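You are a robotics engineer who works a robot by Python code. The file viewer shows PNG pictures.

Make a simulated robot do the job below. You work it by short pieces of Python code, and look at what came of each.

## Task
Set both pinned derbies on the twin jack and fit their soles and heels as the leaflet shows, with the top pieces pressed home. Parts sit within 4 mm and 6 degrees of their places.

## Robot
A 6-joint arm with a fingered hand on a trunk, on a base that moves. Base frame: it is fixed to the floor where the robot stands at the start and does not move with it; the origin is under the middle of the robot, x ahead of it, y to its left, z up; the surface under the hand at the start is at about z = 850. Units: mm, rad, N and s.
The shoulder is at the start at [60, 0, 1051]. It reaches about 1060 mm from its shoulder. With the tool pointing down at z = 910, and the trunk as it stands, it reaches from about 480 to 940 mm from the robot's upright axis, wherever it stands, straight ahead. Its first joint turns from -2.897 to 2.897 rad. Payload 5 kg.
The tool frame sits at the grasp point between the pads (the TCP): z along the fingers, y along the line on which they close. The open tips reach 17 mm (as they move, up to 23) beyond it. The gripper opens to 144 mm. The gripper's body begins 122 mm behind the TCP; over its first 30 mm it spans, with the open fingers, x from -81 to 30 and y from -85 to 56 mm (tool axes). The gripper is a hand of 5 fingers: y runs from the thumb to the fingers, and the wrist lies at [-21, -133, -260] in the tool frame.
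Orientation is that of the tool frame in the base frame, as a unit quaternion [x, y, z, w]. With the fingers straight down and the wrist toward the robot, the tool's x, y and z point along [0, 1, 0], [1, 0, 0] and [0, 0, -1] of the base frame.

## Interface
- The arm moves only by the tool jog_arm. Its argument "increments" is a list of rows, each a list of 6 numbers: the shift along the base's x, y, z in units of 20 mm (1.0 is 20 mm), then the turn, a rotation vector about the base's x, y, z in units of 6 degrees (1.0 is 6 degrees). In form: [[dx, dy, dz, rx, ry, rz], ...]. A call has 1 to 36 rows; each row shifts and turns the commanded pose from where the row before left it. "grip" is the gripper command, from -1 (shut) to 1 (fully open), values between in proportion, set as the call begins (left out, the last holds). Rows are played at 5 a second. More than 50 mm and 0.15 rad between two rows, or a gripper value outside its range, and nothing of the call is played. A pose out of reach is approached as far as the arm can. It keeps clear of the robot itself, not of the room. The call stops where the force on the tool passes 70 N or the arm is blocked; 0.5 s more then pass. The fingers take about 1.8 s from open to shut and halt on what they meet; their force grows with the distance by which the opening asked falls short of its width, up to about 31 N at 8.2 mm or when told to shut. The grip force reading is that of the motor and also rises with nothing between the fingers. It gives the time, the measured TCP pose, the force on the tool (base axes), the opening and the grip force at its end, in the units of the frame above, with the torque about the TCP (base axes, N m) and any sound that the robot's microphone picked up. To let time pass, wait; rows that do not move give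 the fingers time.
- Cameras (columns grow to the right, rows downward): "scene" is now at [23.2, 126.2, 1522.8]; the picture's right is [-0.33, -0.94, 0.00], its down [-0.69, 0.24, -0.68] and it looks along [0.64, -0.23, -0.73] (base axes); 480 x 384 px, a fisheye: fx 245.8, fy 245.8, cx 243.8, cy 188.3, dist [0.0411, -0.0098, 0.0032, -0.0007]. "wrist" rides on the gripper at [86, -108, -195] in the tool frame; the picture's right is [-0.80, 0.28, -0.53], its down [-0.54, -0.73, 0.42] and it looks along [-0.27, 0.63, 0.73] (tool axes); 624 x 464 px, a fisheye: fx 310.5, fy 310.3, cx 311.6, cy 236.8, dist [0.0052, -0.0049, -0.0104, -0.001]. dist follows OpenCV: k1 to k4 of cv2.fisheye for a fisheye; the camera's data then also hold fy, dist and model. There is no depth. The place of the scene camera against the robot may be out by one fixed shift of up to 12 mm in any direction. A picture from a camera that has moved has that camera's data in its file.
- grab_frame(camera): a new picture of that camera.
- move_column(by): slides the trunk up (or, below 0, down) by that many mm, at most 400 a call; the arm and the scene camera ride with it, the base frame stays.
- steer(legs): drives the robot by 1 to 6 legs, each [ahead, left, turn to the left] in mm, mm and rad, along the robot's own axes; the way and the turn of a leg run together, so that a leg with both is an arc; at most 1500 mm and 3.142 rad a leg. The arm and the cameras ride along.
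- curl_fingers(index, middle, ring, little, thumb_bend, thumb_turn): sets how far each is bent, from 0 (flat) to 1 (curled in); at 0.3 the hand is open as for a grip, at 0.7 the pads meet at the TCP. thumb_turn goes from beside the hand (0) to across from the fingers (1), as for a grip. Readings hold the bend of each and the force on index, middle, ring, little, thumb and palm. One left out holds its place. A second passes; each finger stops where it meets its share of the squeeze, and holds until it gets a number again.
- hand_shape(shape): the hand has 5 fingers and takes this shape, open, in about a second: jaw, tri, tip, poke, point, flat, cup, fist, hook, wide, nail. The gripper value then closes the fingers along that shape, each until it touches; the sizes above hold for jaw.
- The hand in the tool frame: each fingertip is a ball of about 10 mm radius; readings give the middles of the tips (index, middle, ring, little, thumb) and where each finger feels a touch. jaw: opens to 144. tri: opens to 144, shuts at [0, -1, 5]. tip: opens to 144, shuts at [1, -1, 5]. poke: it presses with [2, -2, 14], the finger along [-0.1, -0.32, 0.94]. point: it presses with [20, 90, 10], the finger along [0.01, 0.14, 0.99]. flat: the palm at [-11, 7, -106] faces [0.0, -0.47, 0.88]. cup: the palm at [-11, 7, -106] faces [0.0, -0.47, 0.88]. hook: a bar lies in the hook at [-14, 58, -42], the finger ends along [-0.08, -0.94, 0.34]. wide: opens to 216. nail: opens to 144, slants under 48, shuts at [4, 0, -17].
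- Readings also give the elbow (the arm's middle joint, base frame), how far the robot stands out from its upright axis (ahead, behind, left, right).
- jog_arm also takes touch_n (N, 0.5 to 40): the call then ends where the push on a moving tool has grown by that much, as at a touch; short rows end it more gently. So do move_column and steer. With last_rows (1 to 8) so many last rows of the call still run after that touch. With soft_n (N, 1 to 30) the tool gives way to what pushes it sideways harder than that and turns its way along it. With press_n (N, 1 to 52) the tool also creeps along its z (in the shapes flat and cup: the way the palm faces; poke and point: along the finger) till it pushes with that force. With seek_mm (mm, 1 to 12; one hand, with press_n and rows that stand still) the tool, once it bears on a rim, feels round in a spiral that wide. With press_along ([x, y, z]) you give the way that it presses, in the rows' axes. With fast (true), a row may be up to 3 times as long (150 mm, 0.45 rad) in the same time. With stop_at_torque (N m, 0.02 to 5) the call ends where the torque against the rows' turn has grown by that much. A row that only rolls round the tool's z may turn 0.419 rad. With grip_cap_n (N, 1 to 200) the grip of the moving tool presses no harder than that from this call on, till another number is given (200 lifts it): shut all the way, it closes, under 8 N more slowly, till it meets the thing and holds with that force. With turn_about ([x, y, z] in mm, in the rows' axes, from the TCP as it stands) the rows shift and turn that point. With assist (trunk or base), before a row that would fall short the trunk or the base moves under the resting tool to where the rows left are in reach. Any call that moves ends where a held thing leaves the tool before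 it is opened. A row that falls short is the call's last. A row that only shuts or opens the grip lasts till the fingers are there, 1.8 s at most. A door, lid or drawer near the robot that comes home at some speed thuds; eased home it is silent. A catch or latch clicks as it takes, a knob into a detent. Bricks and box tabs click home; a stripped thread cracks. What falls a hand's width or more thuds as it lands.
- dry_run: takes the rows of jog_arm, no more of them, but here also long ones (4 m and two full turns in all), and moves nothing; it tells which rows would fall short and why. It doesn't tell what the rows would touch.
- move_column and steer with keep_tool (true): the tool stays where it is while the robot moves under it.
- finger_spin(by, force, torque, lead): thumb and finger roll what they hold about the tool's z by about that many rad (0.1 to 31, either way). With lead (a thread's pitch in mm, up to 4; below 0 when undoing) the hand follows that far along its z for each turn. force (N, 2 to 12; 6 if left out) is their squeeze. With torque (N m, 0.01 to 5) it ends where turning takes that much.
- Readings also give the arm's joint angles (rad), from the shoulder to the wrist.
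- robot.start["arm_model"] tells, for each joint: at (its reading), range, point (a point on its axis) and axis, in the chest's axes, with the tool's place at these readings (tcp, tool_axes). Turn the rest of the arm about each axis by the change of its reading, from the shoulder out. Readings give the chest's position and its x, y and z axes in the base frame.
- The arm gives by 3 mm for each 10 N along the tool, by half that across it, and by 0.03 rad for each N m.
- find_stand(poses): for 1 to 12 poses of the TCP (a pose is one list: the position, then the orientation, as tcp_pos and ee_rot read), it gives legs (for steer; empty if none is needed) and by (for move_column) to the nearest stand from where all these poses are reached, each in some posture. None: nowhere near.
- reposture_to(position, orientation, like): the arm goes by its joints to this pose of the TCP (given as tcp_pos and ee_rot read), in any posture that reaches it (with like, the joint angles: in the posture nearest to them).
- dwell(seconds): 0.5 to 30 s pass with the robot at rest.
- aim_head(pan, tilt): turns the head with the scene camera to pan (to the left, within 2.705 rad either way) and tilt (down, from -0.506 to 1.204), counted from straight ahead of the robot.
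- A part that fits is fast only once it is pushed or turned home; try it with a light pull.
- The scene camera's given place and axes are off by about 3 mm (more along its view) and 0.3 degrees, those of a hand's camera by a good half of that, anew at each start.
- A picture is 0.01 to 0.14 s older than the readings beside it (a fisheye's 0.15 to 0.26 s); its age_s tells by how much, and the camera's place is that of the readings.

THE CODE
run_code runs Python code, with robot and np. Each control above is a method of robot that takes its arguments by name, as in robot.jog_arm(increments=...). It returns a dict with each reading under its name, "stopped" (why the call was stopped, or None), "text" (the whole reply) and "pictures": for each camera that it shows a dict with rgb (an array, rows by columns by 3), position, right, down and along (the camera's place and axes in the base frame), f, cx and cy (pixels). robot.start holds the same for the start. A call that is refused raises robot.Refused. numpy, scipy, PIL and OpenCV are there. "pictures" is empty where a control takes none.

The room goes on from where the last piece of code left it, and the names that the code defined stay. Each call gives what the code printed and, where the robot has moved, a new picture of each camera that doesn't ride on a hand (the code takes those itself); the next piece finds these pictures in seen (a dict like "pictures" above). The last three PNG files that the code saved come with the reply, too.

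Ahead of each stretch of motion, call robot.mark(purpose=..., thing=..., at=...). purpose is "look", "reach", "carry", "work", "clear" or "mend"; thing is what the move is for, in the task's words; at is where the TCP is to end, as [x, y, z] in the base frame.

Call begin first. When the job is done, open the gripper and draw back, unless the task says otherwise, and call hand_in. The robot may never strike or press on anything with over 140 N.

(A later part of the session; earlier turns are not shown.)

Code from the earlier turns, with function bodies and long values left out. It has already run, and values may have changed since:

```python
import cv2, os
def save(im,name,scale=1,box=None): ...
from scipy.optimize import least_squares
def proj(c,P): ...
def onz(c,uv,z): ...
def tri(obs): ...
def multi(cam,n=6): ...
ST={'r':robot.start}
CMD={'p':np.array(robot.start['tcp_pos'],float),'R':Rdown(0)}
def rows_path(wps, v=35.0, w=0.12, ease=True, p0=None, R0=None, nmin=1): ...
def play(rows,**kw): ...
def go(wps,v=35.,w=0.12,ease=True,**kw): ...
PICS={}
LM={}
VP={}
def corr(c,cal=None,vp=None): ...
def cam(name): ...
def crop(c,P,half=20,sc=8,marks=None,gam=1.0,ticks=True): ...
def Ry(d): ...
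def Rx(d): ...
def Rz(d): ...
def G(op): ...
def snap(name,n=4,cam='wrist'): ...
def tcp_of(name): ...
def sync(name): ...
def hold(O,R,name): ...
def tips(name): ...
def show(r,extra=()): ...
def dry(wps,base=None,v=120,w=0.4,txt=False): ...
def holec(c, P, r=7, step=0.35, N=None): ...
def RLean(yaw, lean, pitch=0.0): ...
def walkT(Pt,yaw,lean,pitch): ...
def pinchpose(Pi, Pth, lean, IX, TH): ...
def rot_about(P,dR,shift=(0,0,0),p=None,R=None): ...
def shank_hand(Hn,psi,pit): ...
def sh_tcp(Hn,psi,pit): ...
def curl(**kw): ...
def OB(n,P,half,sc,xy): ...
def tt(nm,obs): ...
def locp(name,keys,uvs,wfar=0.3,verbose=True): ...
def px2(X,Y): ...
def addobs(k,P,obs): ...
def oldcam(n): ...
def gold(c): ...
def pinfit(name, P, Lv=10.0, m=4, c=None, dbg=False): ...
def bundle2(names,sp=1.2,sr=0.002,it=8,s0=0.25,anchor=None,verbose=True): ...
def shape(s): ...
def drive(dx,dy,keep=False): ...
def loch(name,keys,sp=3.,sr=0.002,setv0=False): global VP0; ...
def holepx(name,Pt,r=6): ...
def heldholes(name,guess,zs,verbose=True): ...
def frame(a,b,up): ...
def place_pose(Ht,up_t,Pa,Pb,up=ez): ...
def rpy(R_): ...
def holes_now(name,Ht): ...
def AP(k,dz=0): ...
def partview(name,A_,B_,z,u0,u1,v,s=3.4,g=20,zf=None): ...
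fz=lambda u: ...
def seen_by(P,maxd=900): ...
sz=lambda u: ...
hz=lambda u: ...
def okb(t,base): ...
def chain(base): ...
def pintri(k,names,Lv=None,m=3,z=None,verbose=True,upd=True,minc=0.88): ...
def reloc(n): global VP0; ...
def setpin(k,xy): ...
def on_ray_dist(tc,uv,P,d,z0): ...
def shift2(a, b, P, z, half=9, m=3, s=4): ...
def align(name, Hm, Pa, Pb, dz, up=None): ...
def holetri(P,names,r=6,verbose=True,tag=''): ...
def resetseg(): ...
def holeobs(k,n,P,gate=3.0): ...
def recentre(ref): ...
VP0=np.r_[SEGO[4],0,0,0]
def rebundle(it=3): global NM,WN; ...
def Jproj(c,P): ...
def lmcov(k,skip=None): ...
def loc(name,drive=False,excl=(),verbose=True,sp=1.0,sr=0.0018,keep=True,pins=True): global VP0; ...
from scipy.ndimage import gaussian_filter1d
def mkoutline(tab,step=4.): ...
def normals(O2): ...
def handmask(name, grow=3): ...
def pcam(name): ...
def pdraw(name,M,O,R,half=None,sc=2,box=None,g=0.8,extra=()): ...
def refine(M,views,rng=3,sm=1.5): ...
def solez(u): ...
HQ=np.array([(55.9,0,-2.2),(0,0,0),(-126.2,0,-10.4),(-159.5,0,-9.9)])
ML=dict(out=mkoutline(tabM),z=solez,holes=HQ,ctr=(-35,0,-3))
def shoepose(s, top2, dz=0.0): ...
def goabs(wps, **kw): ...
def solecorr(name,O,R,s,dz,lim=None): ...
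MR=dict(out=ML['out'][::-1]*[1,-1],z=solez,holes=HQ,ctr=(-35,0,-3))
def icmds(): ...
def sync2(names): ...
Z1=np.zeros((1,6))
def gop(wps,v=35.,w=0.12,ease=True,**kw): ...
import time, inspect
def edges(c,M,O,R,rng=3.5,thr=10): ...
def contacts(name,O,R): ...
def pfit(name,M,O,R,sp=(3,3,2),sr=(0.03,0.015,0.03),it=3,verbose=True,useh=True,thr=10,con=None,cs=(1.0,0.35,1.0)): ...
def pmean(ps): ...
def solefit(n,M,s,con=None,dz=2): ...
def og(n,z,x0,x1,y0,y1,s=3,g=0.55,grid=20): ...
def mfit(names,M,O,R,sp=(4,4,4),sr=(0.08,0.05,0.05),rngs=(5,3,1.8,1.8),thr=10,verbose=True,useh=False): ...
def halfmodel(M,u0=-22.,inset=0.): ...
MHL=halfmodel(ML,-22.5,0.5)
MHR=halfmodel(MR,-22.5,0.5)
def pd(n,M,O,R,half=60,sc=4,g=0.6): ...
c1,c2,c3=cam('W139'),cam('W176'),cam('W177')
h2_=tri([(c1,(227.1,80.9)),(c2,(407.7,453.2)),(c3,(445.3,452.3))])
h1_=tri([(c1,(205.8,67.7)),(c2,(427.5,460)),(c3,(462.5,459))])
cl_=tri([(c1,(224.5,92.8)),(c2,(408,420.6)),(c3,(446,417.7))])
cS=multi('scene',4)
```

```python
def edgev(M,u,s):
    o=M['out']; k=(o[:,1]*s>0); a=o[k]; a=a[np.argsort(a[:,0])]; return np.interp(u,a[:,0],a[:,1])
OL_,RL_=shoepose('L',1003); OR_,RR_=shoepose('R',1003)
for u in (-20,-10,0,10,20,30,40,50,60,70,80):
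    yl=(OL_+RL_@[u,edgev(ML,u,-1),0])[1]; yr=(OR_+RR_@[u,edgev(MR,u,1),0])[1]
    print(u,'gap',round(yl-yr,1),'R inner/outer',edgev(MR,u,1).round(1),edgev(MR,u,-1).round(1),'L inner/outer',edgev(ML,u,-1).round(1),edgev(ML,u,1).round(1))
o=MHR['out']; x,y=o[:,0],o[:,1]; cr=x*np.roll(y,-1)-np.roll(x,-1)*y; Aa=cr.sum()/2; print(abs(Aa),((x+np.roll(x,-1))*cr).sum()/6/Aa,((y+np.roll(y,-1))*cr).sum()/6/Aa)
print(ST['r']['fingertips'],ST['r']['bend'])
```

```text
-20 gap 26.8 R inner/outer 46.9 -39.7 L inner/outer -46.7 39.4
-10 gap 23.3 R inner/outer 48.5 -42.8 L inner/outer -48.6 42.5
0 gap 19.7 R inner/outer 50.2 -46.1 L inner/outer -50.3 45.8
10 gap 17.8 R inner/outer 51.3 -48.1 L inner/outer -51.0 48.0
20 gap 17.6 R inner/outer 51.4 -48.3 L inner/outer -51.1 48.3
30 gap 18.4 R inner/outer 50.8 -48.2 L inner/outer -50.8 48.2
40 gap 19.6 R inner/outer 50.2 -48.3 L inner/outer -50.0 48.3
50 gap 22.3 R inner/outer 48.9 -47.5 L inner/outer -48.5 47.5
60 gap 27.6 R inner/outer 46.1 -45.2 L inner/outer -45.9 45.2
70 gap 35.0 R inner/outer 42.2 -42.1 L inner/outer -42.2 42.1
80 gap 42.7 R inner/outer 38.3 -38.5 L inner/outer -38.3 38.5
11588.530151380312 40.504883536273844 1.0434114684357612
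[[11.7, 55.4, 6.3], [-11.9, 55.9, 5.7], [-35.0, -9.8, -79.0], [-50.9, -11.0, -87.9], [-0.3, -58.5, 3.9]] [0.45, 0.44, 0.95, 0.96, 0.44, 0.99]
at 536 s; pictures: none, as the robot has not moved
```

```python
src=inspect.getsource(pfit).replace("ue=proj(c,O+(Q3+N3*off[k,None])@R.T); tn=","ue=proj(c,O+(Q3+N3*off[k,None])@R.T)\n        if M.get('th'): Q3[np.sum((N3@R.T)*(c['position']-(O+Q3@R.T)),1)>0,2]-=M['th']\n        tn=")
exec(src); PF_SRC=src
MHR['th']=3.0; MHL['th']=3.0
OhR=np.array([722.5,-527.1,861.6]); RhR=Rz(1.1)@Ry(-3.1)@Rx(7.3)
Rg1=RLean(-75,0,-2)
sync2(['W184','W185'])
pP=np.array([712,-520,925.])
wps=[(np.array([545,-230,1055.]),RLean(50,0)),(np.array([600,-360,1020.]),RLean(0,0)),(np.array([665,-470,970.]),RLean(-50,0,-1)),(pP,Rg1)]
print(dry(wps+[(np.array([731,-526,869.]),Rg1),(np.array([731,-488,872.]),Rg1),(np.array([650,-400,1000.]),Rg1),(np.array([465,-97,1050.]),Rg1),(np.array([465,-97,1010.]),Rg1)]))
robot.mark(purpose='reach',thing='half sole for the right derby',at=[731,-526,869])
rows=np.vstack([rows_path(wps,v=40,w=0.14),Z1]); print(len(rows))
r=play(rows,grip=G(116)); show(r,['fingertips','joint angles'])
snap('W186'); loc('W186')
O1,R1_=pfit('W186',MHR,OhR,RhR,sp=(3,3,1.5),sr=(0.02,0.02,0.03),thr=5)
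save(pdraw('W186',MHR,O1,R1_,g=0.6),'a.png')
```

```text
every row is in reach
24
tcp_pos: [711.5, -517.4, 925.2] | wrist_force: [0.6, 0.1, 0.3] | torque: [0.03, 0.01, 0.01] | opening: 115.6 | grasp_force: 0.1 | fingertips: [[12.2, 67.9, 6.0], [-12.4, 68.1, 5.5], [-35.0, -9.8, -79.0], [-50.9, -11.0, -87.9], [-0.4, -69.4, 3.8]] | joint angles: [-0.026, 0.323, 0.0, 1.545, -1.042, 1.415, 1.15]
W186 few landmarks ['Rb3'] tcp [ 711.7 -518.1  925.6]
W186 edges 47 med 0.14 holes [[-0.1, -1.1], [-1.1, -1.5]] chg [ 1.5 -1.6 -2.8] [ 0.2 -1.7  0.3] O [ 724.2 -528.4  857.4] rpy [ 7.48 -4.83  1.21]
at 542 s; pictures: scene, a.png
```

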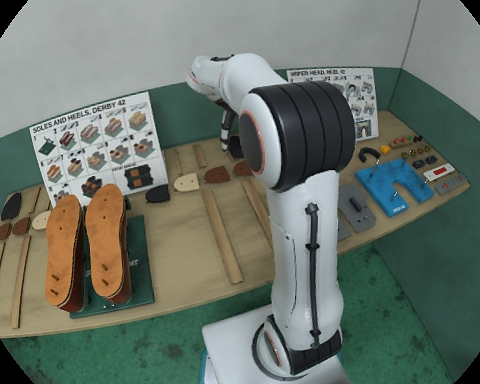

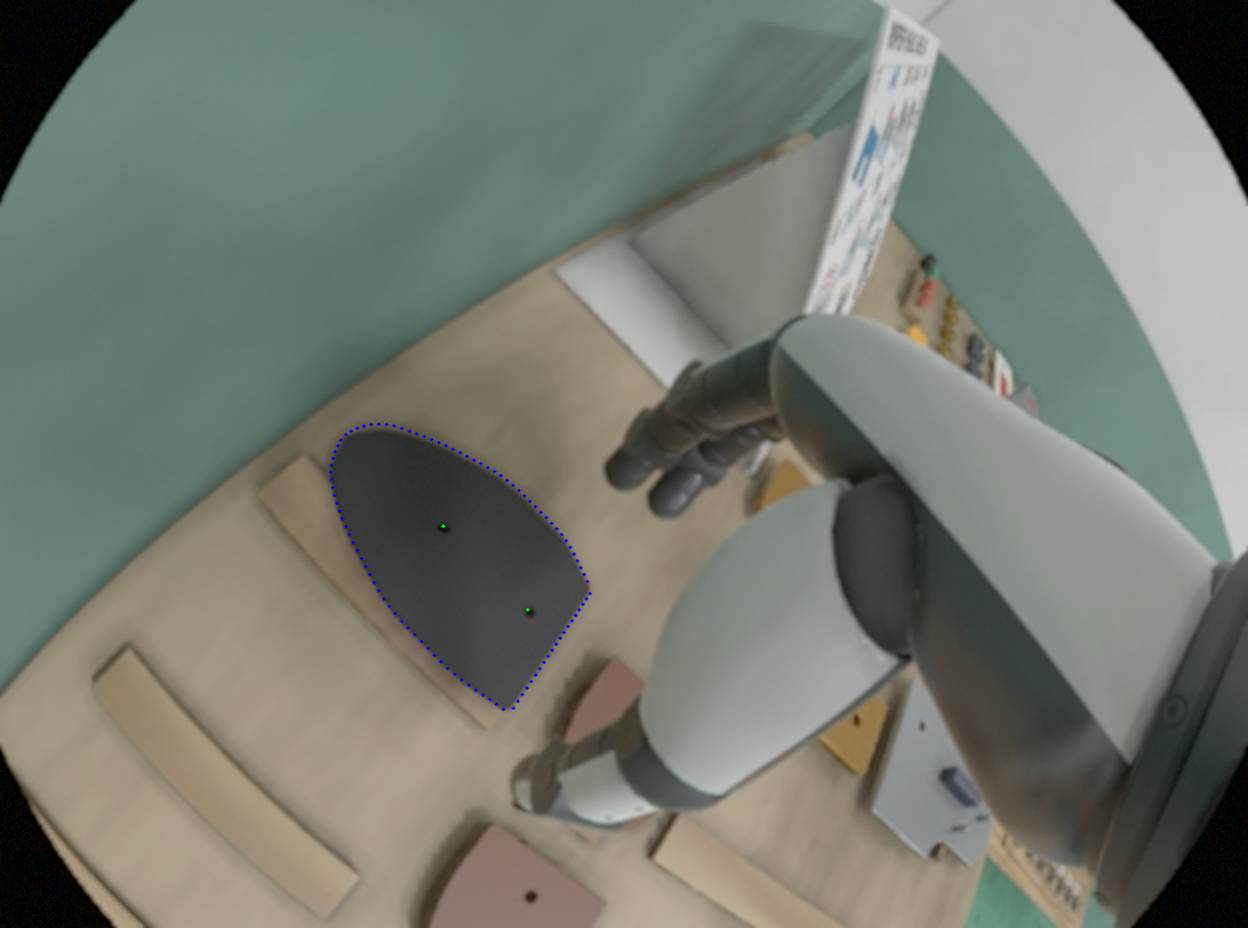

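```python
c4=cam('W186')
save(crop(c4,[232,285],half=85,sc=6,gam=0.55),'a.png')
print(holec(c4,O1,6.5),holec(c4,O1+R1_@HQ[0],6.5), holec(c4,np.array(LM['Rb3']['P']),6.5), proj(c4,np.array(LM['Rb3']['P'])))
```

```text
(array([264.51745717, 305.74234192]), np.float32(50.099163), np.float64(5.415044479526534)) (array([221.26641755, 263.74073353]), np.float32(28.915924), np.float64(5.695800523179506)) (array([265.0550002 , 447.95609777]), np.float32(121.384094), np.float64(6.067071388923453)) [266.41524404 447.65270031]
at 542 s; pictures: a.png
```

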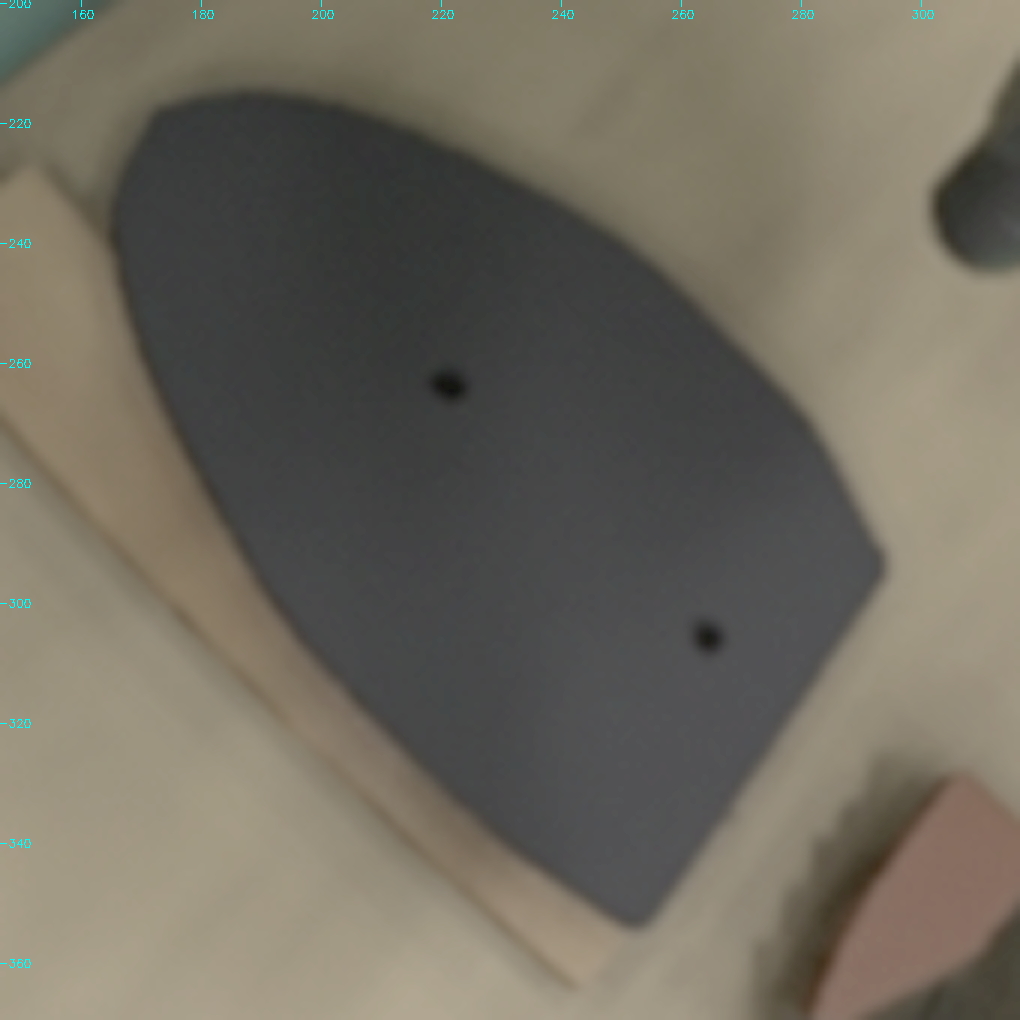

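```python
def pnp(name,Ps,uvs,sp=1.3,sr=0.002,s=0.4):
    v0=VP0.copy(); sc=np.r_[[sp]*3,[sr]*3]; Ps=np.array(Ps,float); uvs=np.array(uvs,float)
    f=lambda x: np.r_[((proj(corr(PICS[name],vp=v0+x*sc),Ps)-uvs)/s).ravel(),x]
    x=least_squares(f,np.zeros(6)).x; VP[name]=v0+x*sc
    print(name,'vp',VP[name][:3].round(1),(proj(cam(name),Ps)-uvs).round(1).tolist(),'tcp',tcp_of(name)[0].round(1),rpy(tcp_of(name)[1]))
pnp('W186',[LM['Rb3']['P'],h2_[0],h1_[0]],[(265.06,447.96),(264.52,305.74),(221.27,263.74)])
c4=cam('W186')
H2=tri([(c1,(227.1,80.9)),(c2,(407.7,453.2)),(c3,(445.3,452.3)),(c4,(264.52,305.74))]); H1=tri([(c1,(205.8,67.7)),(c2,(427.5,460)),(c3,(462.5,459)),(c4,(221.27,263.74))])
CR=tri([(c1,(239.6,81.7)),(c4,(294.3,293.5))]); CL=tri([(c4,(253,354)),(c2,(408,420.6)),(c3,(446,417.7))]); CT=tri([(c1,(182,56.3)),(c4,(172.5,218))])
print(H2,H1,CR,CL,CT,sep='\n')
print('rest',[onz(c4,u_,z).round(1) for u_,z in [((242.5,364),849.6),((243,363),856.5),((152,226.5),856.5),((130,247),856.5)]])
```

```text
W186 vp [-0.4 -0.8  0.8] [[0.1, -0.0], [-0.0, -0.0], [0.1, -0.0]] tcp [ 711.  -518.9  926. ] [ 3.000e-02  2.310e+00 -7.495e+01]
(array([ 722.5134347 , -527.09338569,  861.56144438]), [array([0. , 0.1]), array([ 0.2, -0.3]), array([0. , 0.4]), array([-0.,  0.])])
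(array([ 778.52050282, -525.98317105,  862.41549033]), [array([-0. , -0.1]), array([-0.1, -0.3]), array([-0.1,  0.2]), array([ 0., -0.])])
(array([ 706.09341363, -564.13035937,  852.9919236 ]), [array([ 0.4, -0. ]), array([-0.8, -0.1])])
(array([ 702.55462157, -484.07943177,  861.65323511]), [array([-0. ,  0.1]), array([ 0.1, -0.2]), array([-0.1,  0.3])])
(array([ 841.97353774, -524.5428933 ,  856.27423697]), [array([-0.3, -0.1]), array([0.8, 0.4])])
rest [array([ 701.5, -473.8,  849.6]), array([ 703.4, -473. ,  856.5]), array([ 848.3, -502.7,  856.5]), array([ 846. , -473.7,  856.5])]
at 542 s; pictures: none, as the robot has not moved
```

```python
MHR=halfmodel(MR,-18.5,3.0); MHL=halfmodel(ML,-18.5,3.0); MHR['th']=MHL['th']=3.0
OhR=H2[0].copy(); RhR=Rz(1.1)@Ry(-3.1)@Rx(6.5)
O1,R1_=mfit(['W186','W139','W176','W177'],MHR,OhR,RhR,sp=(1,1,1),sr=(0.02,0.01,0.01),thr=5,rngs=(3,2,1.8))
O1,R1_=pfit('W186',MHR,O1,R1_,sp=(1,1,1),sr=(0.02,0.01,0.02),thr=5)
save(np.hstack([pd('W186',MHR,O1,R1_,half=85,sc=4),cv2.resize(pd('W139',MHR,O1,R1_,half=42,sc=8),(680,680))]),'a.png')
ue,e=MHR['last']; print(e.round(1))
```

```text
[('W186', 49, np.float64(0.26)), ('W139', 19, np.float64(0.32)), ('W176', 33, np.float64(0.19)), ('W177', 33, np.float64(0.21))] O [ 721.4 -526.6  862.5] rpy [ 5.47 -4.05  2.32]
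W186 edges 48 med 0.22 holes [[-0.0, 1.1], [0.9, 0.8]] chg [0.6 0.5 1.2] [ 0.2  0.3 -0.3] O [ 721.8 -525.9  864.1] rpy [ 5.69 -3.72  2.03] 
[-0.3 -0.4 -0.1 -0.2 -0.1 -0.2  0.   0.5  0.3  0.2  0.5  0.5  0.4  0.4
  0.2  0.3 -0.  -0.2 -0.3 -0.4 -0.4 -0.4 -0.2  0.1  0.1  0.3  0.3  0.5
  0.6 -0.3 -0.   0.1  0.2  0.   0.5  0.1  0.2  0.2  0.1  0.2  0.3  0.3
  0.1  0.2  0.3  0.2  0.2  0.2]
at 542 s; pictures: a.png
```

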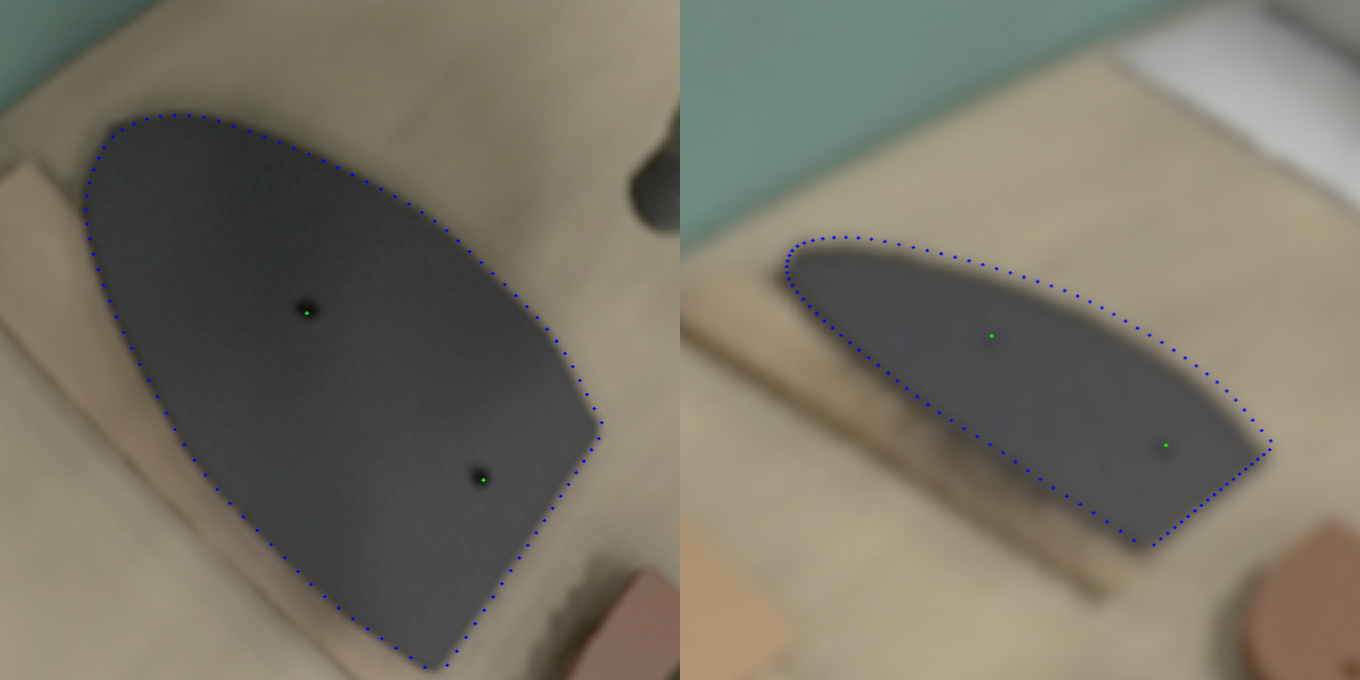

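```python
def refine2(M,views,rng=3,sm=1.0,thr=5):
    for it in range(3):
        offs=[]; N2=normals(M['out']); Q3=np.c_[M['out'],M['z'](M['out'][:,0])]; N3=np.c_[N2,np.zeros(len(N2))]
        for n,O,R in views:
            c=pcam(n); o,w_=edges(c,M,O,R,rng=rng if it==0 else 2.2,thr=thr)
            cl=(c['position']-O)@R; d=cl-Q3; fac=np.sum(N3*d,1)
            o=o-np.where(fac>0,M.get('th',0)*fac/d[:,2],0)*-1*-1*0
            # a facing edge shows its lower rim, which lies inward of where it seems in the top plane
            o=o+np.where(fac>0,-M.get('th',0)*fac/(d[:,2]+M.get('th',0)),0)
            offs.append(o)
        offs=np.array(offs); v=(~np.isnan(offs)).any(0); o=np.zeros(len(v)); o[v]=np.nanmedian(offs[:,v],0)
        o=gaussian_filter1d(o*v,sm,mode='wrap')/(gaussian_filter1d(v*1.,sm,mode='wrap')+0.05)
        M['out']=M['out']+N2*o[:,None]
        if it==0: print(o.round(1))
    print('refined',v.sum(),'of',len(v))
print(handmask('W186')[200:360,160:300].mean())
OhR=H2[0].copy(); RhR=Rz(1.15)@Ry(-3.1)@Rx(6.6)
MHR=halfmodel(MR,-18.5,2.5); MHR['th']=3.0
refine2(MHR,[('W186',OhR,RhR)],thr=3)
O1,R1_=pfit('W186',MHR,OhR,RhR,sp=(1,1,1),sr=(0.02,0.01,0.02),thr=3)
save(np.hstack([pd('W186',MHR,OhR,RhR,half=85,sc=4),cv2.resize(pd('W139',MHR,OhR,RhR,half=42,sc=8),(680,680))]),'a.png')
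for u in (-10,0,10,20,30,40,50,60,80,100): print(u,(edgev(MR,u,1)-edgev(dict(out=MHR['out'][MHR['out'][:,0]>-16]),u,1)).round(1),(edgev(dict(out=MHR['out'][MHR['out'][:,0]>-16]),u,-1)-edgev(MR,u,-1)).round(1))
```

```text
0.0020535714285714285
[0.7 0.4 0.4 0.5 0.5 0.5 0.8 0.9 0.9 0.7 0.7 0.7 0.7 0.5 0.2 0.6 1.  1.1
 1.  0.6 0.1 0.  0.  0.  0.  0.  0.  0.  0.  0.  0.  0.  0.  0.  0.  0.
 0.2 1.4 2.2 2.4 2.2 1.4 0.2 0.  0.1 0.8 1.2 1.2 1.1 1.  0.9 0.9 0.8 0.8
 0.8 0.8 0.7 0.6 0.5 0.4 0.3 0.3 0.2 0.1 0.2 0.2 0.3 0.3 0.3 0.3 0.2 0.1
 0.1 0.2 0.4 0.5 0.6 0.6 0.8 1.1 1.5 1.7 1.7 1.7 1.7 1.7 1.6 1.6 1.5 1.4
 1.4 1.4 1.3 1.2 1.2 1.2 1.2 1.2 1. ]
refined 66 of 99
W186 edges 66 med 0.05 holes [[-0.1, 0.1], [-0.0, -0.0]] chg [0.1 0.1 0.2] [ 0.1  0.  -0.1] O [ 722.6 -527.   861.8] rpy [ 6.67 -3.09  1.09] 
-10 1.9 2.3
0 1.9 2.2
10 2.4 1.4
20 2.3 1.8
30 2.1 1.7
40 2.3 2.0
50 2.4 1.3
60 2.3 2.4
80 1.8 2.7
100 1.8 2.9
at 542 s; pictures: a.png
```

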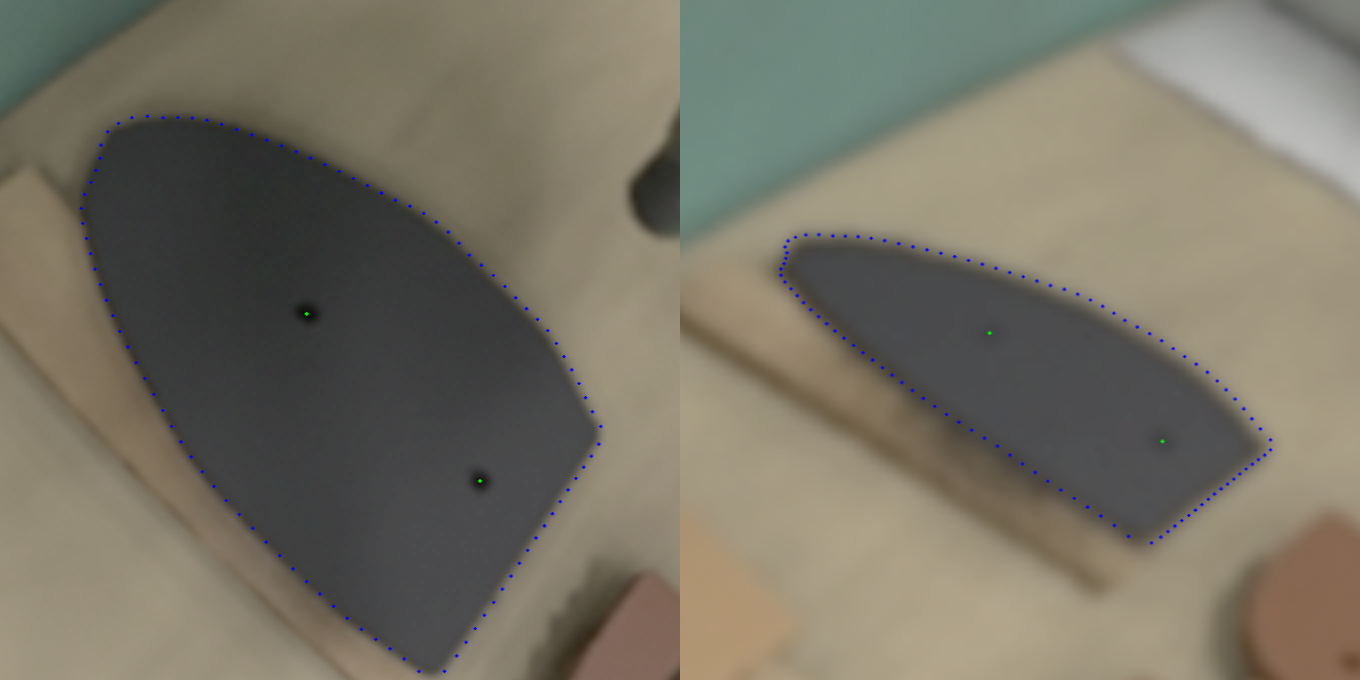

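```python
def hedge(M,u,s): return edgev(dict(out=M['out'][M['out'][:,0]>-16]),u,s)
Pt=OhR+RhR@np.array([-6.5,hedge(MHR,-5,1)+9,-2]); Pf=OhR+RhR@np.array([20,(hedge(MHR,8,-1)+hedge(MHR,33,-1))/2-9,-1.5])
d_=Pf-Pt; yawg=np.degrees(np.arctan2(d_[1],d_[0])); print(Pt.round(1),Pf.round(1),yawg,np.linalg.norm(d_[:2]))
Rg1=RLean(yawg,0,-0.7)
pG=(Pt+Pf)/2+Rg1@np.array([0,1.0,0]); pG[2]=868.6; print(pG)
sync('W186')
r=go([(pG+[0,0,25],Rg1),(pG+[0,0,5],Rg1)],v=18); show(r)
r=gop([(pG,Rg1)],v=2.5,touch_n=2); show(r)
snap('W187'); loc('W187')
O_,R__=pfit('W187',MHR,OhR,RhR,sp=(2,2,2),sr=(0.005,0.005,0.01),thr=3)
print(contacts('W187',O_,R__).round(1)); print((tips('W187')[[0,1,4]]-O_+OhR).round(1))
save(pdraw('W187',MHR,O_,R__,g=0.6),'a.png')
```

```text
[ 714.7 -471.   865.7] [ 744.  -581.5  854.8] -75.12083609808174 114.30708026608924
[ 729.585018   -527.19374475  868.6       ]
tcp_pos: [730.0, -526.9, 873.3] | wrist_force: [0.2, -0.3, 0.5] | torque: [-0.04, -0.01, -0.03] | opening: 115.6 | grasp_force: 0.1
tcp_pos: [729.7, -527.0, 867.6] | wrist_force: [1.2, -0.8, 0.4] | torque: [0.0, 0.02, 0.02] | opening: 115.6 | grasp_force: 0.1
W187 few landmarks ['Rbb4'] tcp [ 730.  -527.1  867.7]
W187 edges 28 med 0.1 holes [[-0.1, 0.1], [0.1, 0.0]] chg [ 0.1  0.5 -1.8] [ 0.1 -0.1 -0.4] O [ 722.7 -526.   859.8] rpy [ 6.73 -3.15  0.77] 
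[[ 35.7 -63.5   6.5]
 [ 12.  -69.5   9.1]
 [ -9.9  66.3  -2.3]]
[[ 759.1 -590.5  862.6]
 [ 735.3 -597.   863.1]
 [ 711.4 -461.1  866.5]]
at 544 s; pictures: scene, a.png
```

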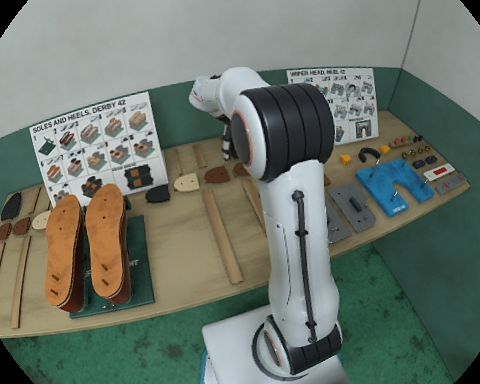

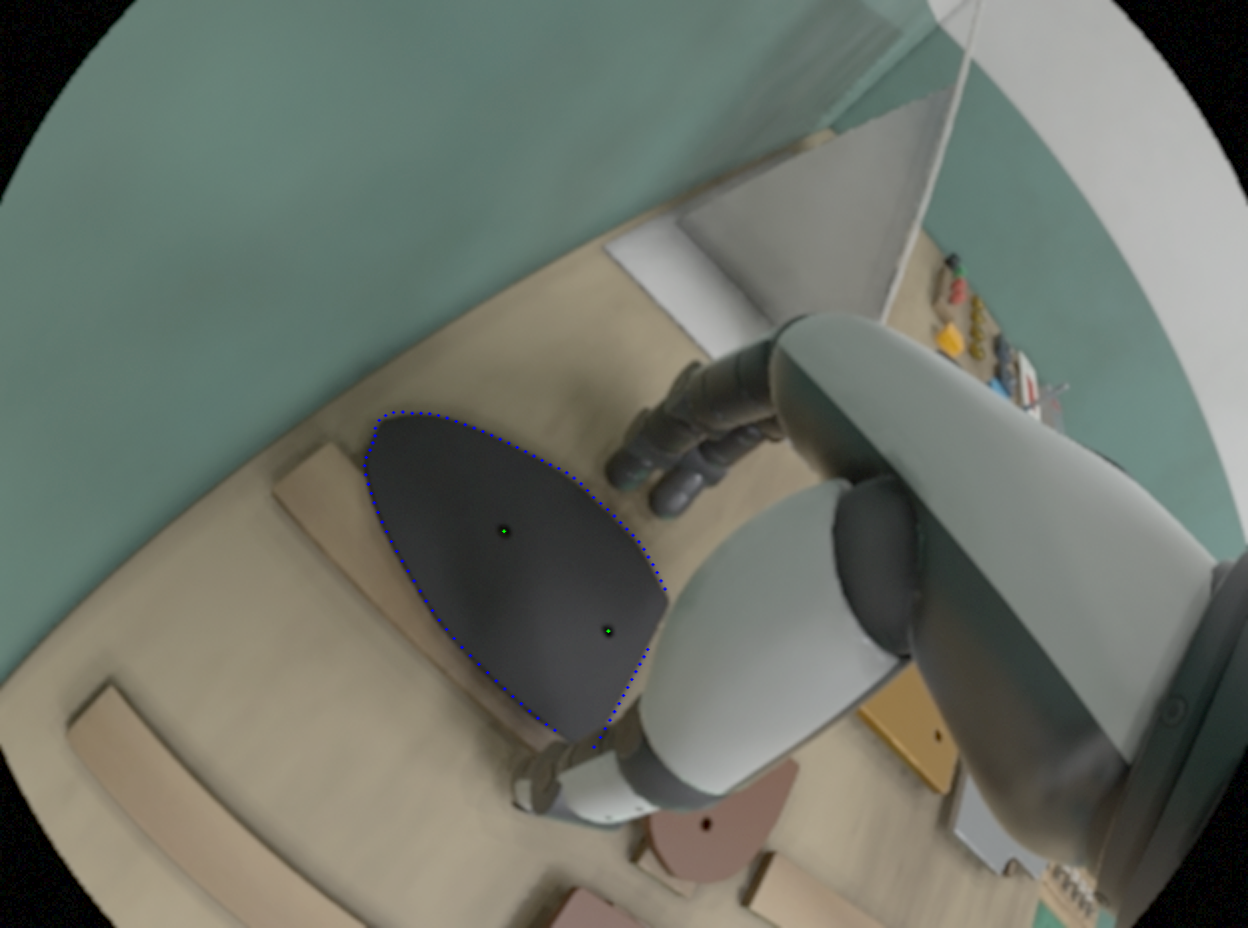

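```python
sync('W187'); p0=CMD['p'].copy(); R0_=CMD['R'].copy()
r=go([(p0+[0,0.5,-2.2],R0_)],v=1.1,ease=False,touch_n=2); show(r)
r=play(np.zeros((5,6)),grip=G(80),grip_cap_n=4); show(r,['finger forces','fingertips'])
snap('W188'); loc('W188')
Og,Rg=pfit('W188',MHR,O_,R__,sp=(3,3,2),sr=(0.02,0.01,0.03),thr=3)
print(contacts('W188',Og,Rg).round(1))
save(pdraw('W188',MHR,Og,Rg,g=0.6),'a.png')
```

```text
stopped: stopped in row 3: the force on the tool changed by as much as was asked; the commanded pose now lies on the row's line, as far along as the tool got | tcp_pos: [729.2, -527.1, 867.2] | wrist_force: [0.4, 0.2, 1.1] | torque: [-0.02, 0.03, 0.03] | opening: 115.6 | grasp_force: 0.1
tcp_pos: [729.6, -524.8, 869.3] | wrist_force: [0.1, 3.4, 2.7] | torque: [0.16, 0.01, 0.0] | opening: 96.7 | grasp_force: 3.7 | finger forces: [0.5, 0.0, 0.1, 0.0, 3.9, 0.0] | fingertips: [[12.2, 54.0, 5.9], [-12.3, 55.5, 5.6], [-34.6, -8.6, -88.0], [-51.6, -8.4, -96.4], [0.7, -61.9, 5.2]]
W188 few landmarks ['Rbb4'] tcp [ 730.3 -525.1  869.6]
W188 edges 29 med 0.12 holes [[-0.1, 0.1], [0.1, 0.0]] chg [0.2 2.5 1.4] [ 0.2  0.1 -0.6] O [ 722.8 -523.2  861.6] rpy [ 6.93 -2.98  0.17] 
[[ 33.  -50.6   5.6]
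 [  9.8 -58.1   8. ]
 [ -7.4  58.3  -2.8]]
at 547 s; pictures: scene, a.png
```

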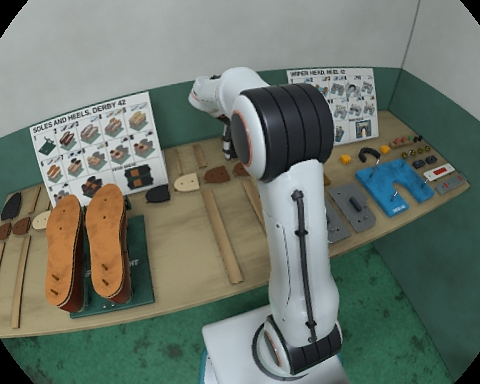

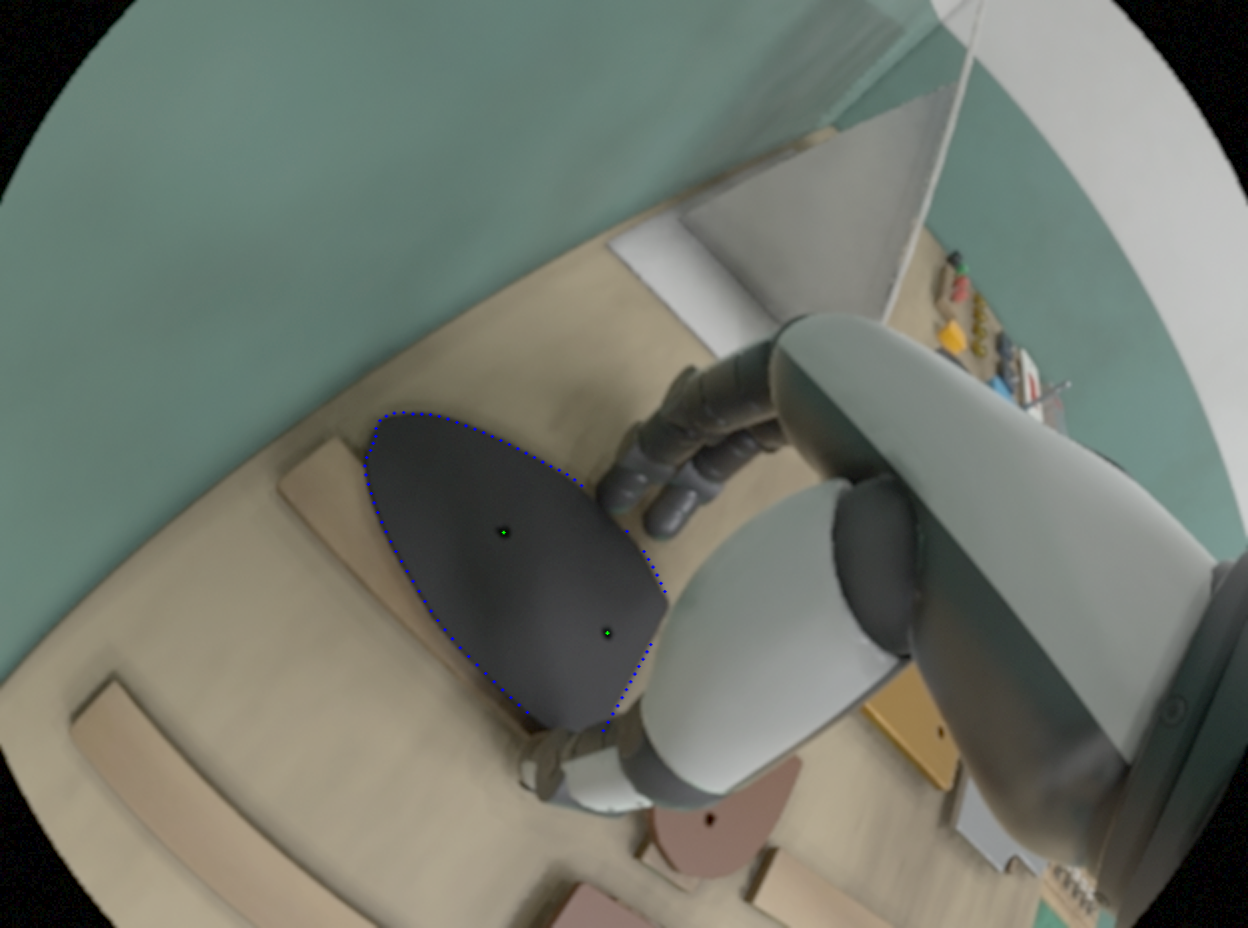

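```python
robot.mark(purpose='work',thing='half sole for the right derby, slid level onto its rest',at=[730,-490,870])
p0=CMD['p'].copy(); R0_=CMD['R'].copy(); print(p0)
r=gop([(p0+[0,16,0.3],R0_)],v=4,ease=False); show(r,['finger forces','fingertips'])
snap('W189'); loc('W189')
p_,R_=tcp_of('W189'); hS=hold(Og,Rg,'W188')
Oc,Rc=pfit('W189',MHR,p_+R_@hS[0],R_@hS[1],sp=(3,4,2),sr=(0.03,0.02,0.04),thr=3); Oc,Rc=pfit('W189',MHR,Oc,Rc,thr=3)
print(contacts('W189',Oc,Rc).round(1))
save(pdraw('W189',MHR,Oc,Rc,g=0.6),'a.png')
```

```text
[ 729.2 -527.1  867.2]
stopped: stopped in row 5: the held thing left the tool; the commanded pose is now the measured one | tcp_pos: [730.0, -516.3, 869.6] | wrist_force: [-0.5, -0.8, 1.0] | torque: [-0.03, -0.01, -0.04] | opening: 87.7 | grasp_force: 4.2 | finger forces: [2.3, 0.0, 0.0, 0.1, 2.0, 0.0] | fingertips: [[11.7, 51.8, 5.5], [-12.1, 53.4, 5.9], [-35.9, -7.9, -87.7], [-51.6, -8.4, -96.4], [0.2, -54.2, 4.8]]
W189 few landmarks [] tcp [ 730.1 -516.7  869.9]
W189 edges 7 med 0.32 holes [] chg [-1.1 -0.   1. ] [-1.   0.6  1.3] O [ 721.5 -516.   863.2] rpy [ 5.45 -2.55  1.52] 
W189 edges 12 med 0.52 holes [[-0.9, 0.2]] chg [2.7 0.5 2.9] [-2.9  0.8  3.8] O [ 724.1 -518.7  866.6] rpy [ 2.4  -2.01  5.39] 
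[[ 26.2 -47.7  -1.7]
 [  2.9 -53.2  -1. ]
 [ -2.7  54.9  -3.2]]
at 548 s; pictures: scene, a.png
```

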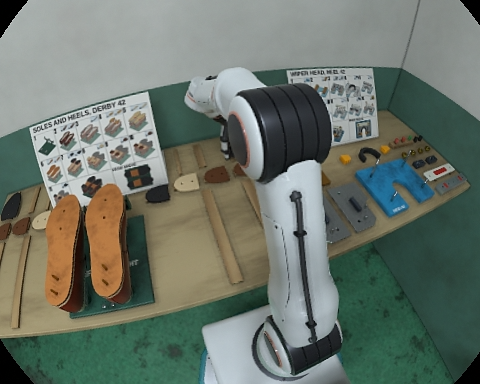

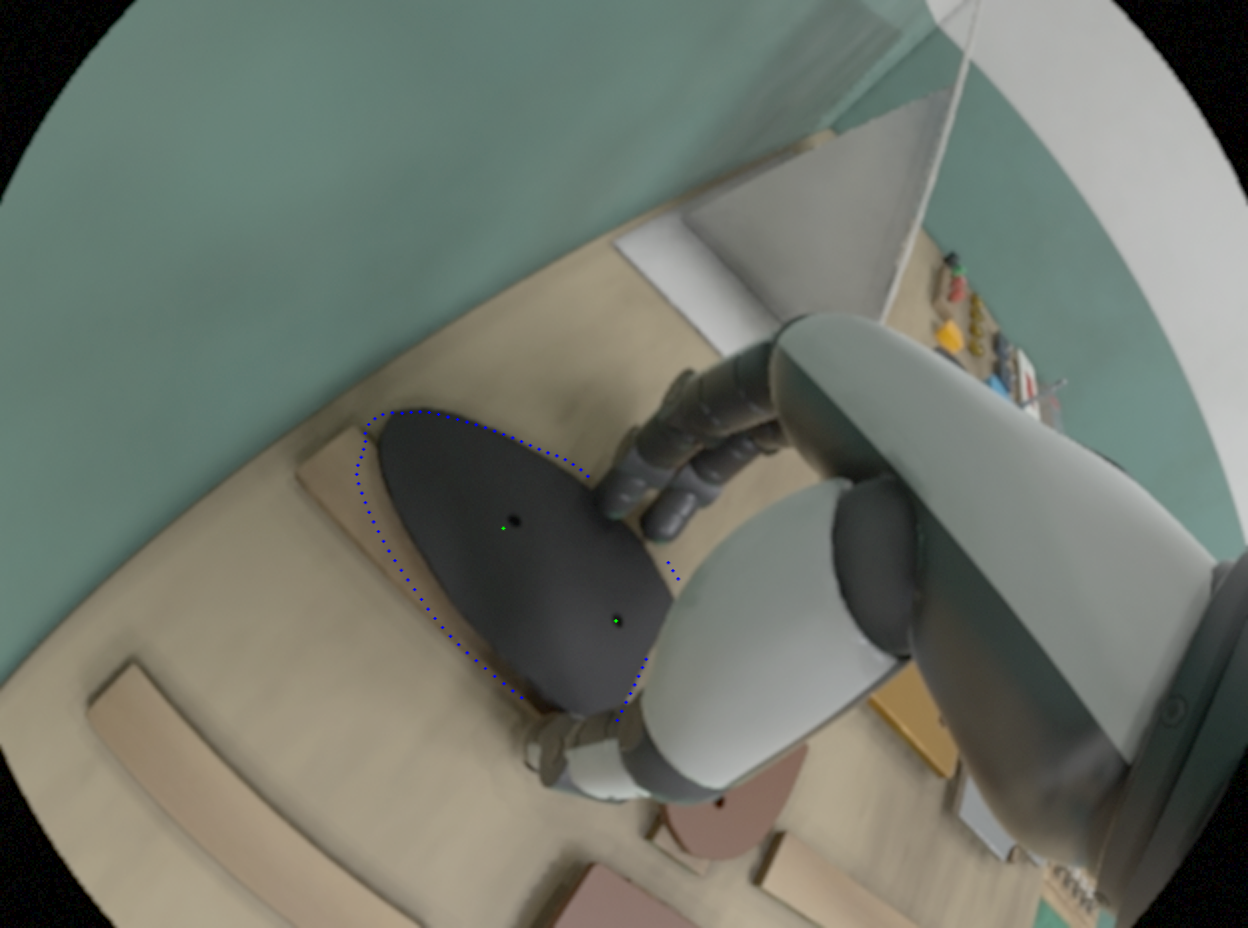

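```python
c=cam('W189')
save(crop(c,[265,290],half=105,sc=5,gam=0.55),'a.png')
print(ST['r']['touch'])
print(holec(c,onz(c,(309,310),863),6.5),holec(c,onz(c,(257,260),863),6.5))
print(proj(c,np.array(LM['Rbb4']['P'])),holec(c,np.array(LM['Rbb4']['P']),6.5))
```

```text
[[15.8, 53.4, 16.1], None, None, None, [-1.1, -46.1, 1.4]]
(array([308.4437693 , 309.76376817]), np.float32(39.098236), np.float64(5.48658053220775)) (array([256.80542829, 259.92757136]), np.float32(22.42625), np.float64(5.6130484172570245))
[358.91731357 400.54926945] None
at 548 s; pictures: a.png
```

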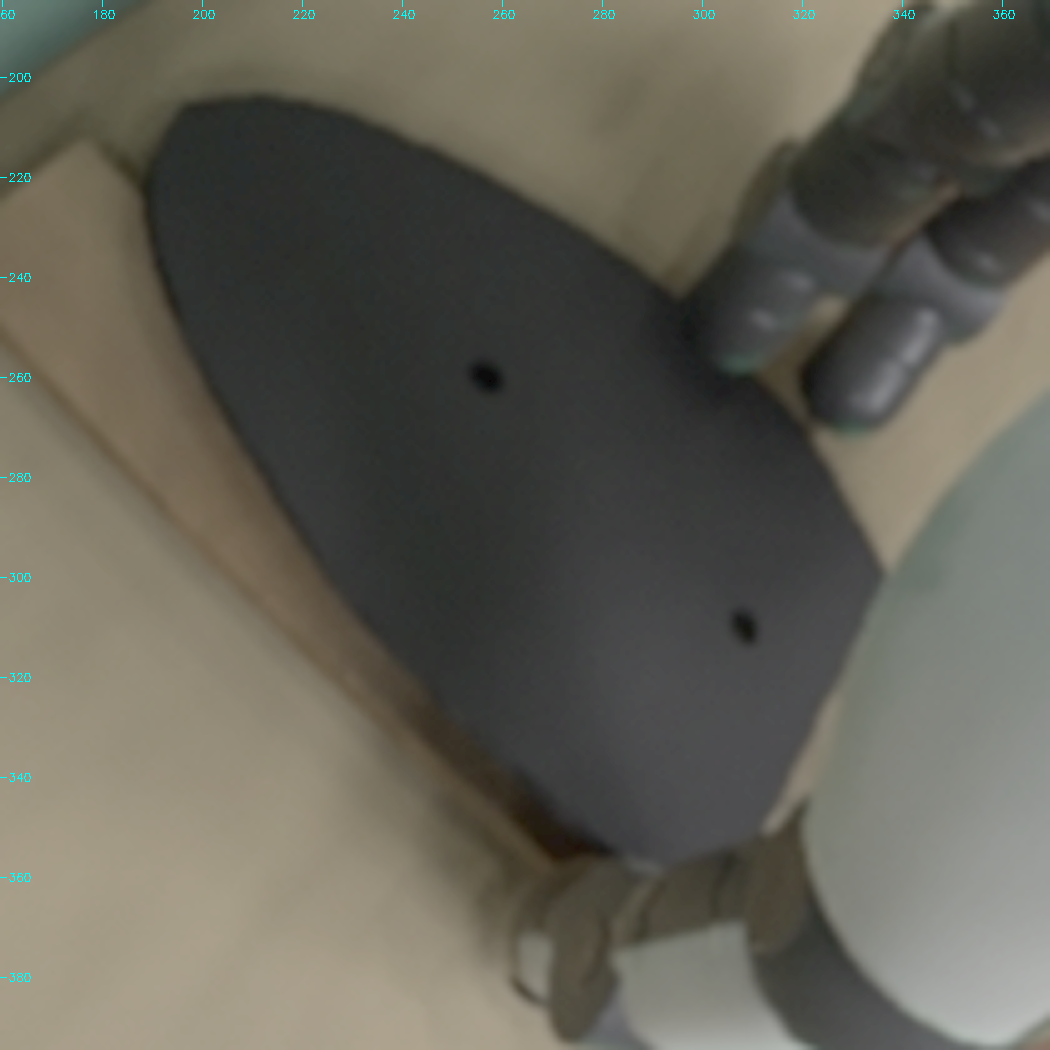

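```python
best=None
for roll in (8,11,14):
    O0=onz(c,(308.44,309.76),862.5); P1=onz(c,(256.8,259.93),862.5); yw=np.degrees(np.arctan2(*(P1-O0)[[1,0]]))
    a=pfit('W189',MHR,O0,Rz(yw)@Ry(-2.5)@Rx(roll),sp=(2,2,2),sr=(0.05,0.02,0.03),thr=3); a=pfit('W189',MHR,*a,thr=3)
Oc,Rc=a
print(contacts('W189',Oc,Rc).round(1))
W_=Oc+np.c_[MHR['out'],solez(MHR['out'][:,0])]@Rc.T; print(W_[::4].round(1).tolist())
print('rest corners',[onz(c,u_,z).round(1) for u_,z in [((176.5,212),856.5),((149,238),856.5)]])
save(pd('W189',MHR,Oc,Rc,half=105,sc=4),'a.png')
```

```text
W189 edges 9 med 0.41 holes [[0.1, -0.0], [-0.1, 0.0]] chg [0.5 0.8 1.3] [ 3.3 -0.3 -0.2] O [ 722.7 -521.2  863.7] rpy [11.33 -2.81  0.2 ] 
W189 edges 9 med 0.31 holes [[0.1, -0.1], [-0.0, 0.1]] chg [0.1 0.4 0.5] [ 0.2 -0.2  0.2] O [ 722.8 -521.   864.1] rpy [11.55 -3.03  0.34] 
W189 edges 9 med 0.46 holes [[0.1, -0.0], [-0.1, 0.0]] chg [0.5 0.9 1.3] [ 0.5 -0.3 -0.2] O [ 722.7 -521.2  863.7] rpy [11.5  -2.8   0.18] 
W189 edges 9 med 0.32 holes [[0.1, -0.1], [-0.0, 0.1]] chg [0.1 0.4 0.4] [ 0.1 -0.2  0.2] O [ 722.8 -521.   864.1] rpy [11.57 -3.02  0.33] 
W189 edges 9 med 0.44 holes [[0.1, -0.1], [-0.0, 0.0]] chg [0.5 1.  1.3] [-2.3 -0.3 -0.2] O [ 722.7 -521.2  863.8] rpy [11.69 -2.76  0.15] 
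W189 edges 8 med 0.27 holes [[0.1, -0.1], [-0.1, 0.0]] chg [0.1 0.3 0.3] [-0.1 -0.2  0.2] O [ 722.8 -521.   864. ] rpy [11.55 -3.03  0.32] 
[[ 31.7 -42.3   6.8]
 [  9.  -49.5   9.1]
 [ -6.1  56.1  -9.4]]
[[706.2, -558.4, 853.8], [721.7, -563.6, 855.0], [737.0, -566.8, 855.4], [752.9, -566.5, 856.1], [768.8, -566.3, 855.7], [783.9, -561.9, 855.8], [798.9, -556.4, 855.4], [813.5, -550.0, 855.2], [827.4, -542.2, 855.2], [837.9, -531.6, 856.2], [843.4, -517.9, 858.4], [835.7, -505.2, 861.8], [825.7, -494.4, 865.1], [811.8, -487.3, 868.0], [797.0, -481.8, 870.7], [781.8, -477.1, 873.2], [766.7, -474.0, 874.5], [750.8, -473.1, 875.1], [735.0, -473.0, 874.5], [719.4, -474.1, 873.1], [702.3, -479.8, 869.4], [702.3, -496.8, 865.9], [702.8, -513.1, 862.6], [703.2, -529.4, 859.3], [703.6, -545.7, 856.0]]
rest corners [array([ 848.1, -503.2,  856.5]), array([ 845. , -472.3,  856.5])]
at 548 s; pictures: a.png
```

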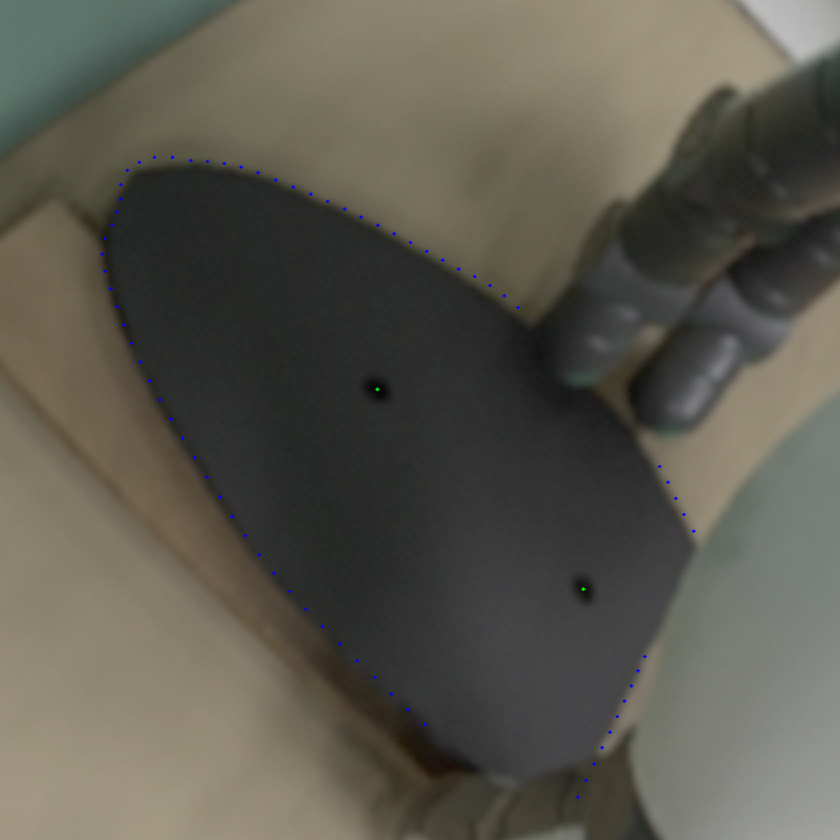

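```python
robot.mark(purpose='mend',thing='half sole for the right derby, pushed level onto its rest',at=[744,-475,868])
sync('W189'); p0=CMD['p'].copy()
Rp=RLean(-76,0,-2.5)
r=play(np.zeros((2,6)),grip=G(114),grip_cap_n=200); show(r)
r=gop([(np.array([743,-519,871.5]),Rp)],v=8); show(r,['bend','fingertips'])
b=r['bend']; r=curl(middle=round(b[1]+0.033,3)); show(r,['bend','fingertips'])
snap('W190'); loc('W190')
save(crop(cam('W190'),[280,290],half=105,sc=5,gam=0.55),'a.png')
print(tips('W190').round(1))
```

```text
tcp_pos: [729.9, -516.5, 869.2] | wrist_force: [-0.2, -0.2, 0.6] | torque: [0.02, 0.0, -0.02] | opening: 116.5 | grasp_force: 0.0
tcp_pos: [742.5, -520.4, 872.0] | wrist_force: [0.6, -0.4, -0.3] | torque: [0.02, 0.02, 0.01] | opening: 116.5 | grasp_force: 0.0 | bend: [0.38, 0.38, 0.95, 0.96, 0.37, 0.99] | fingertips: [[13.4, 67.2, 5.6], [-12.2, 66.5, 5.2], [-35.0, -10.2, -78.0], [-50.8, -10.9, -88.3], [0.6, -67.7, 4.7]]
tcp_pos: [742.2, -520.2, 871.9] | wrist_force: [0.0, -0.1, 0.4] | torque: [-0.02, 0.03, -0.04] | opening: 121.0 | grasp_force: 0.1 | bend: [0.38, 0.41, 0.95, 0.96, 0.37, 0.99] | fingertips: [[13.4, 67.2, 5.6], [-15.9, 62.7, 5.7], [-35.0, -10.2, -78.0], [-50.8, -10.9, -88.3], [0.6, -67.7, 4.7]]
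W190 few landmarks ['Rbb4'] tcp [ 742.8 -519.5  872. ]
[[ 772.1 -581.1  863.7]
 [ 742.6 -583.9  863.9]
 [ 707.2 -521.1  950.4]
 [ 691.9 -524.7  960.8]
 [ 726.7 -453.6  870. ]]
at 552 s; pictures: scene, a.png
```

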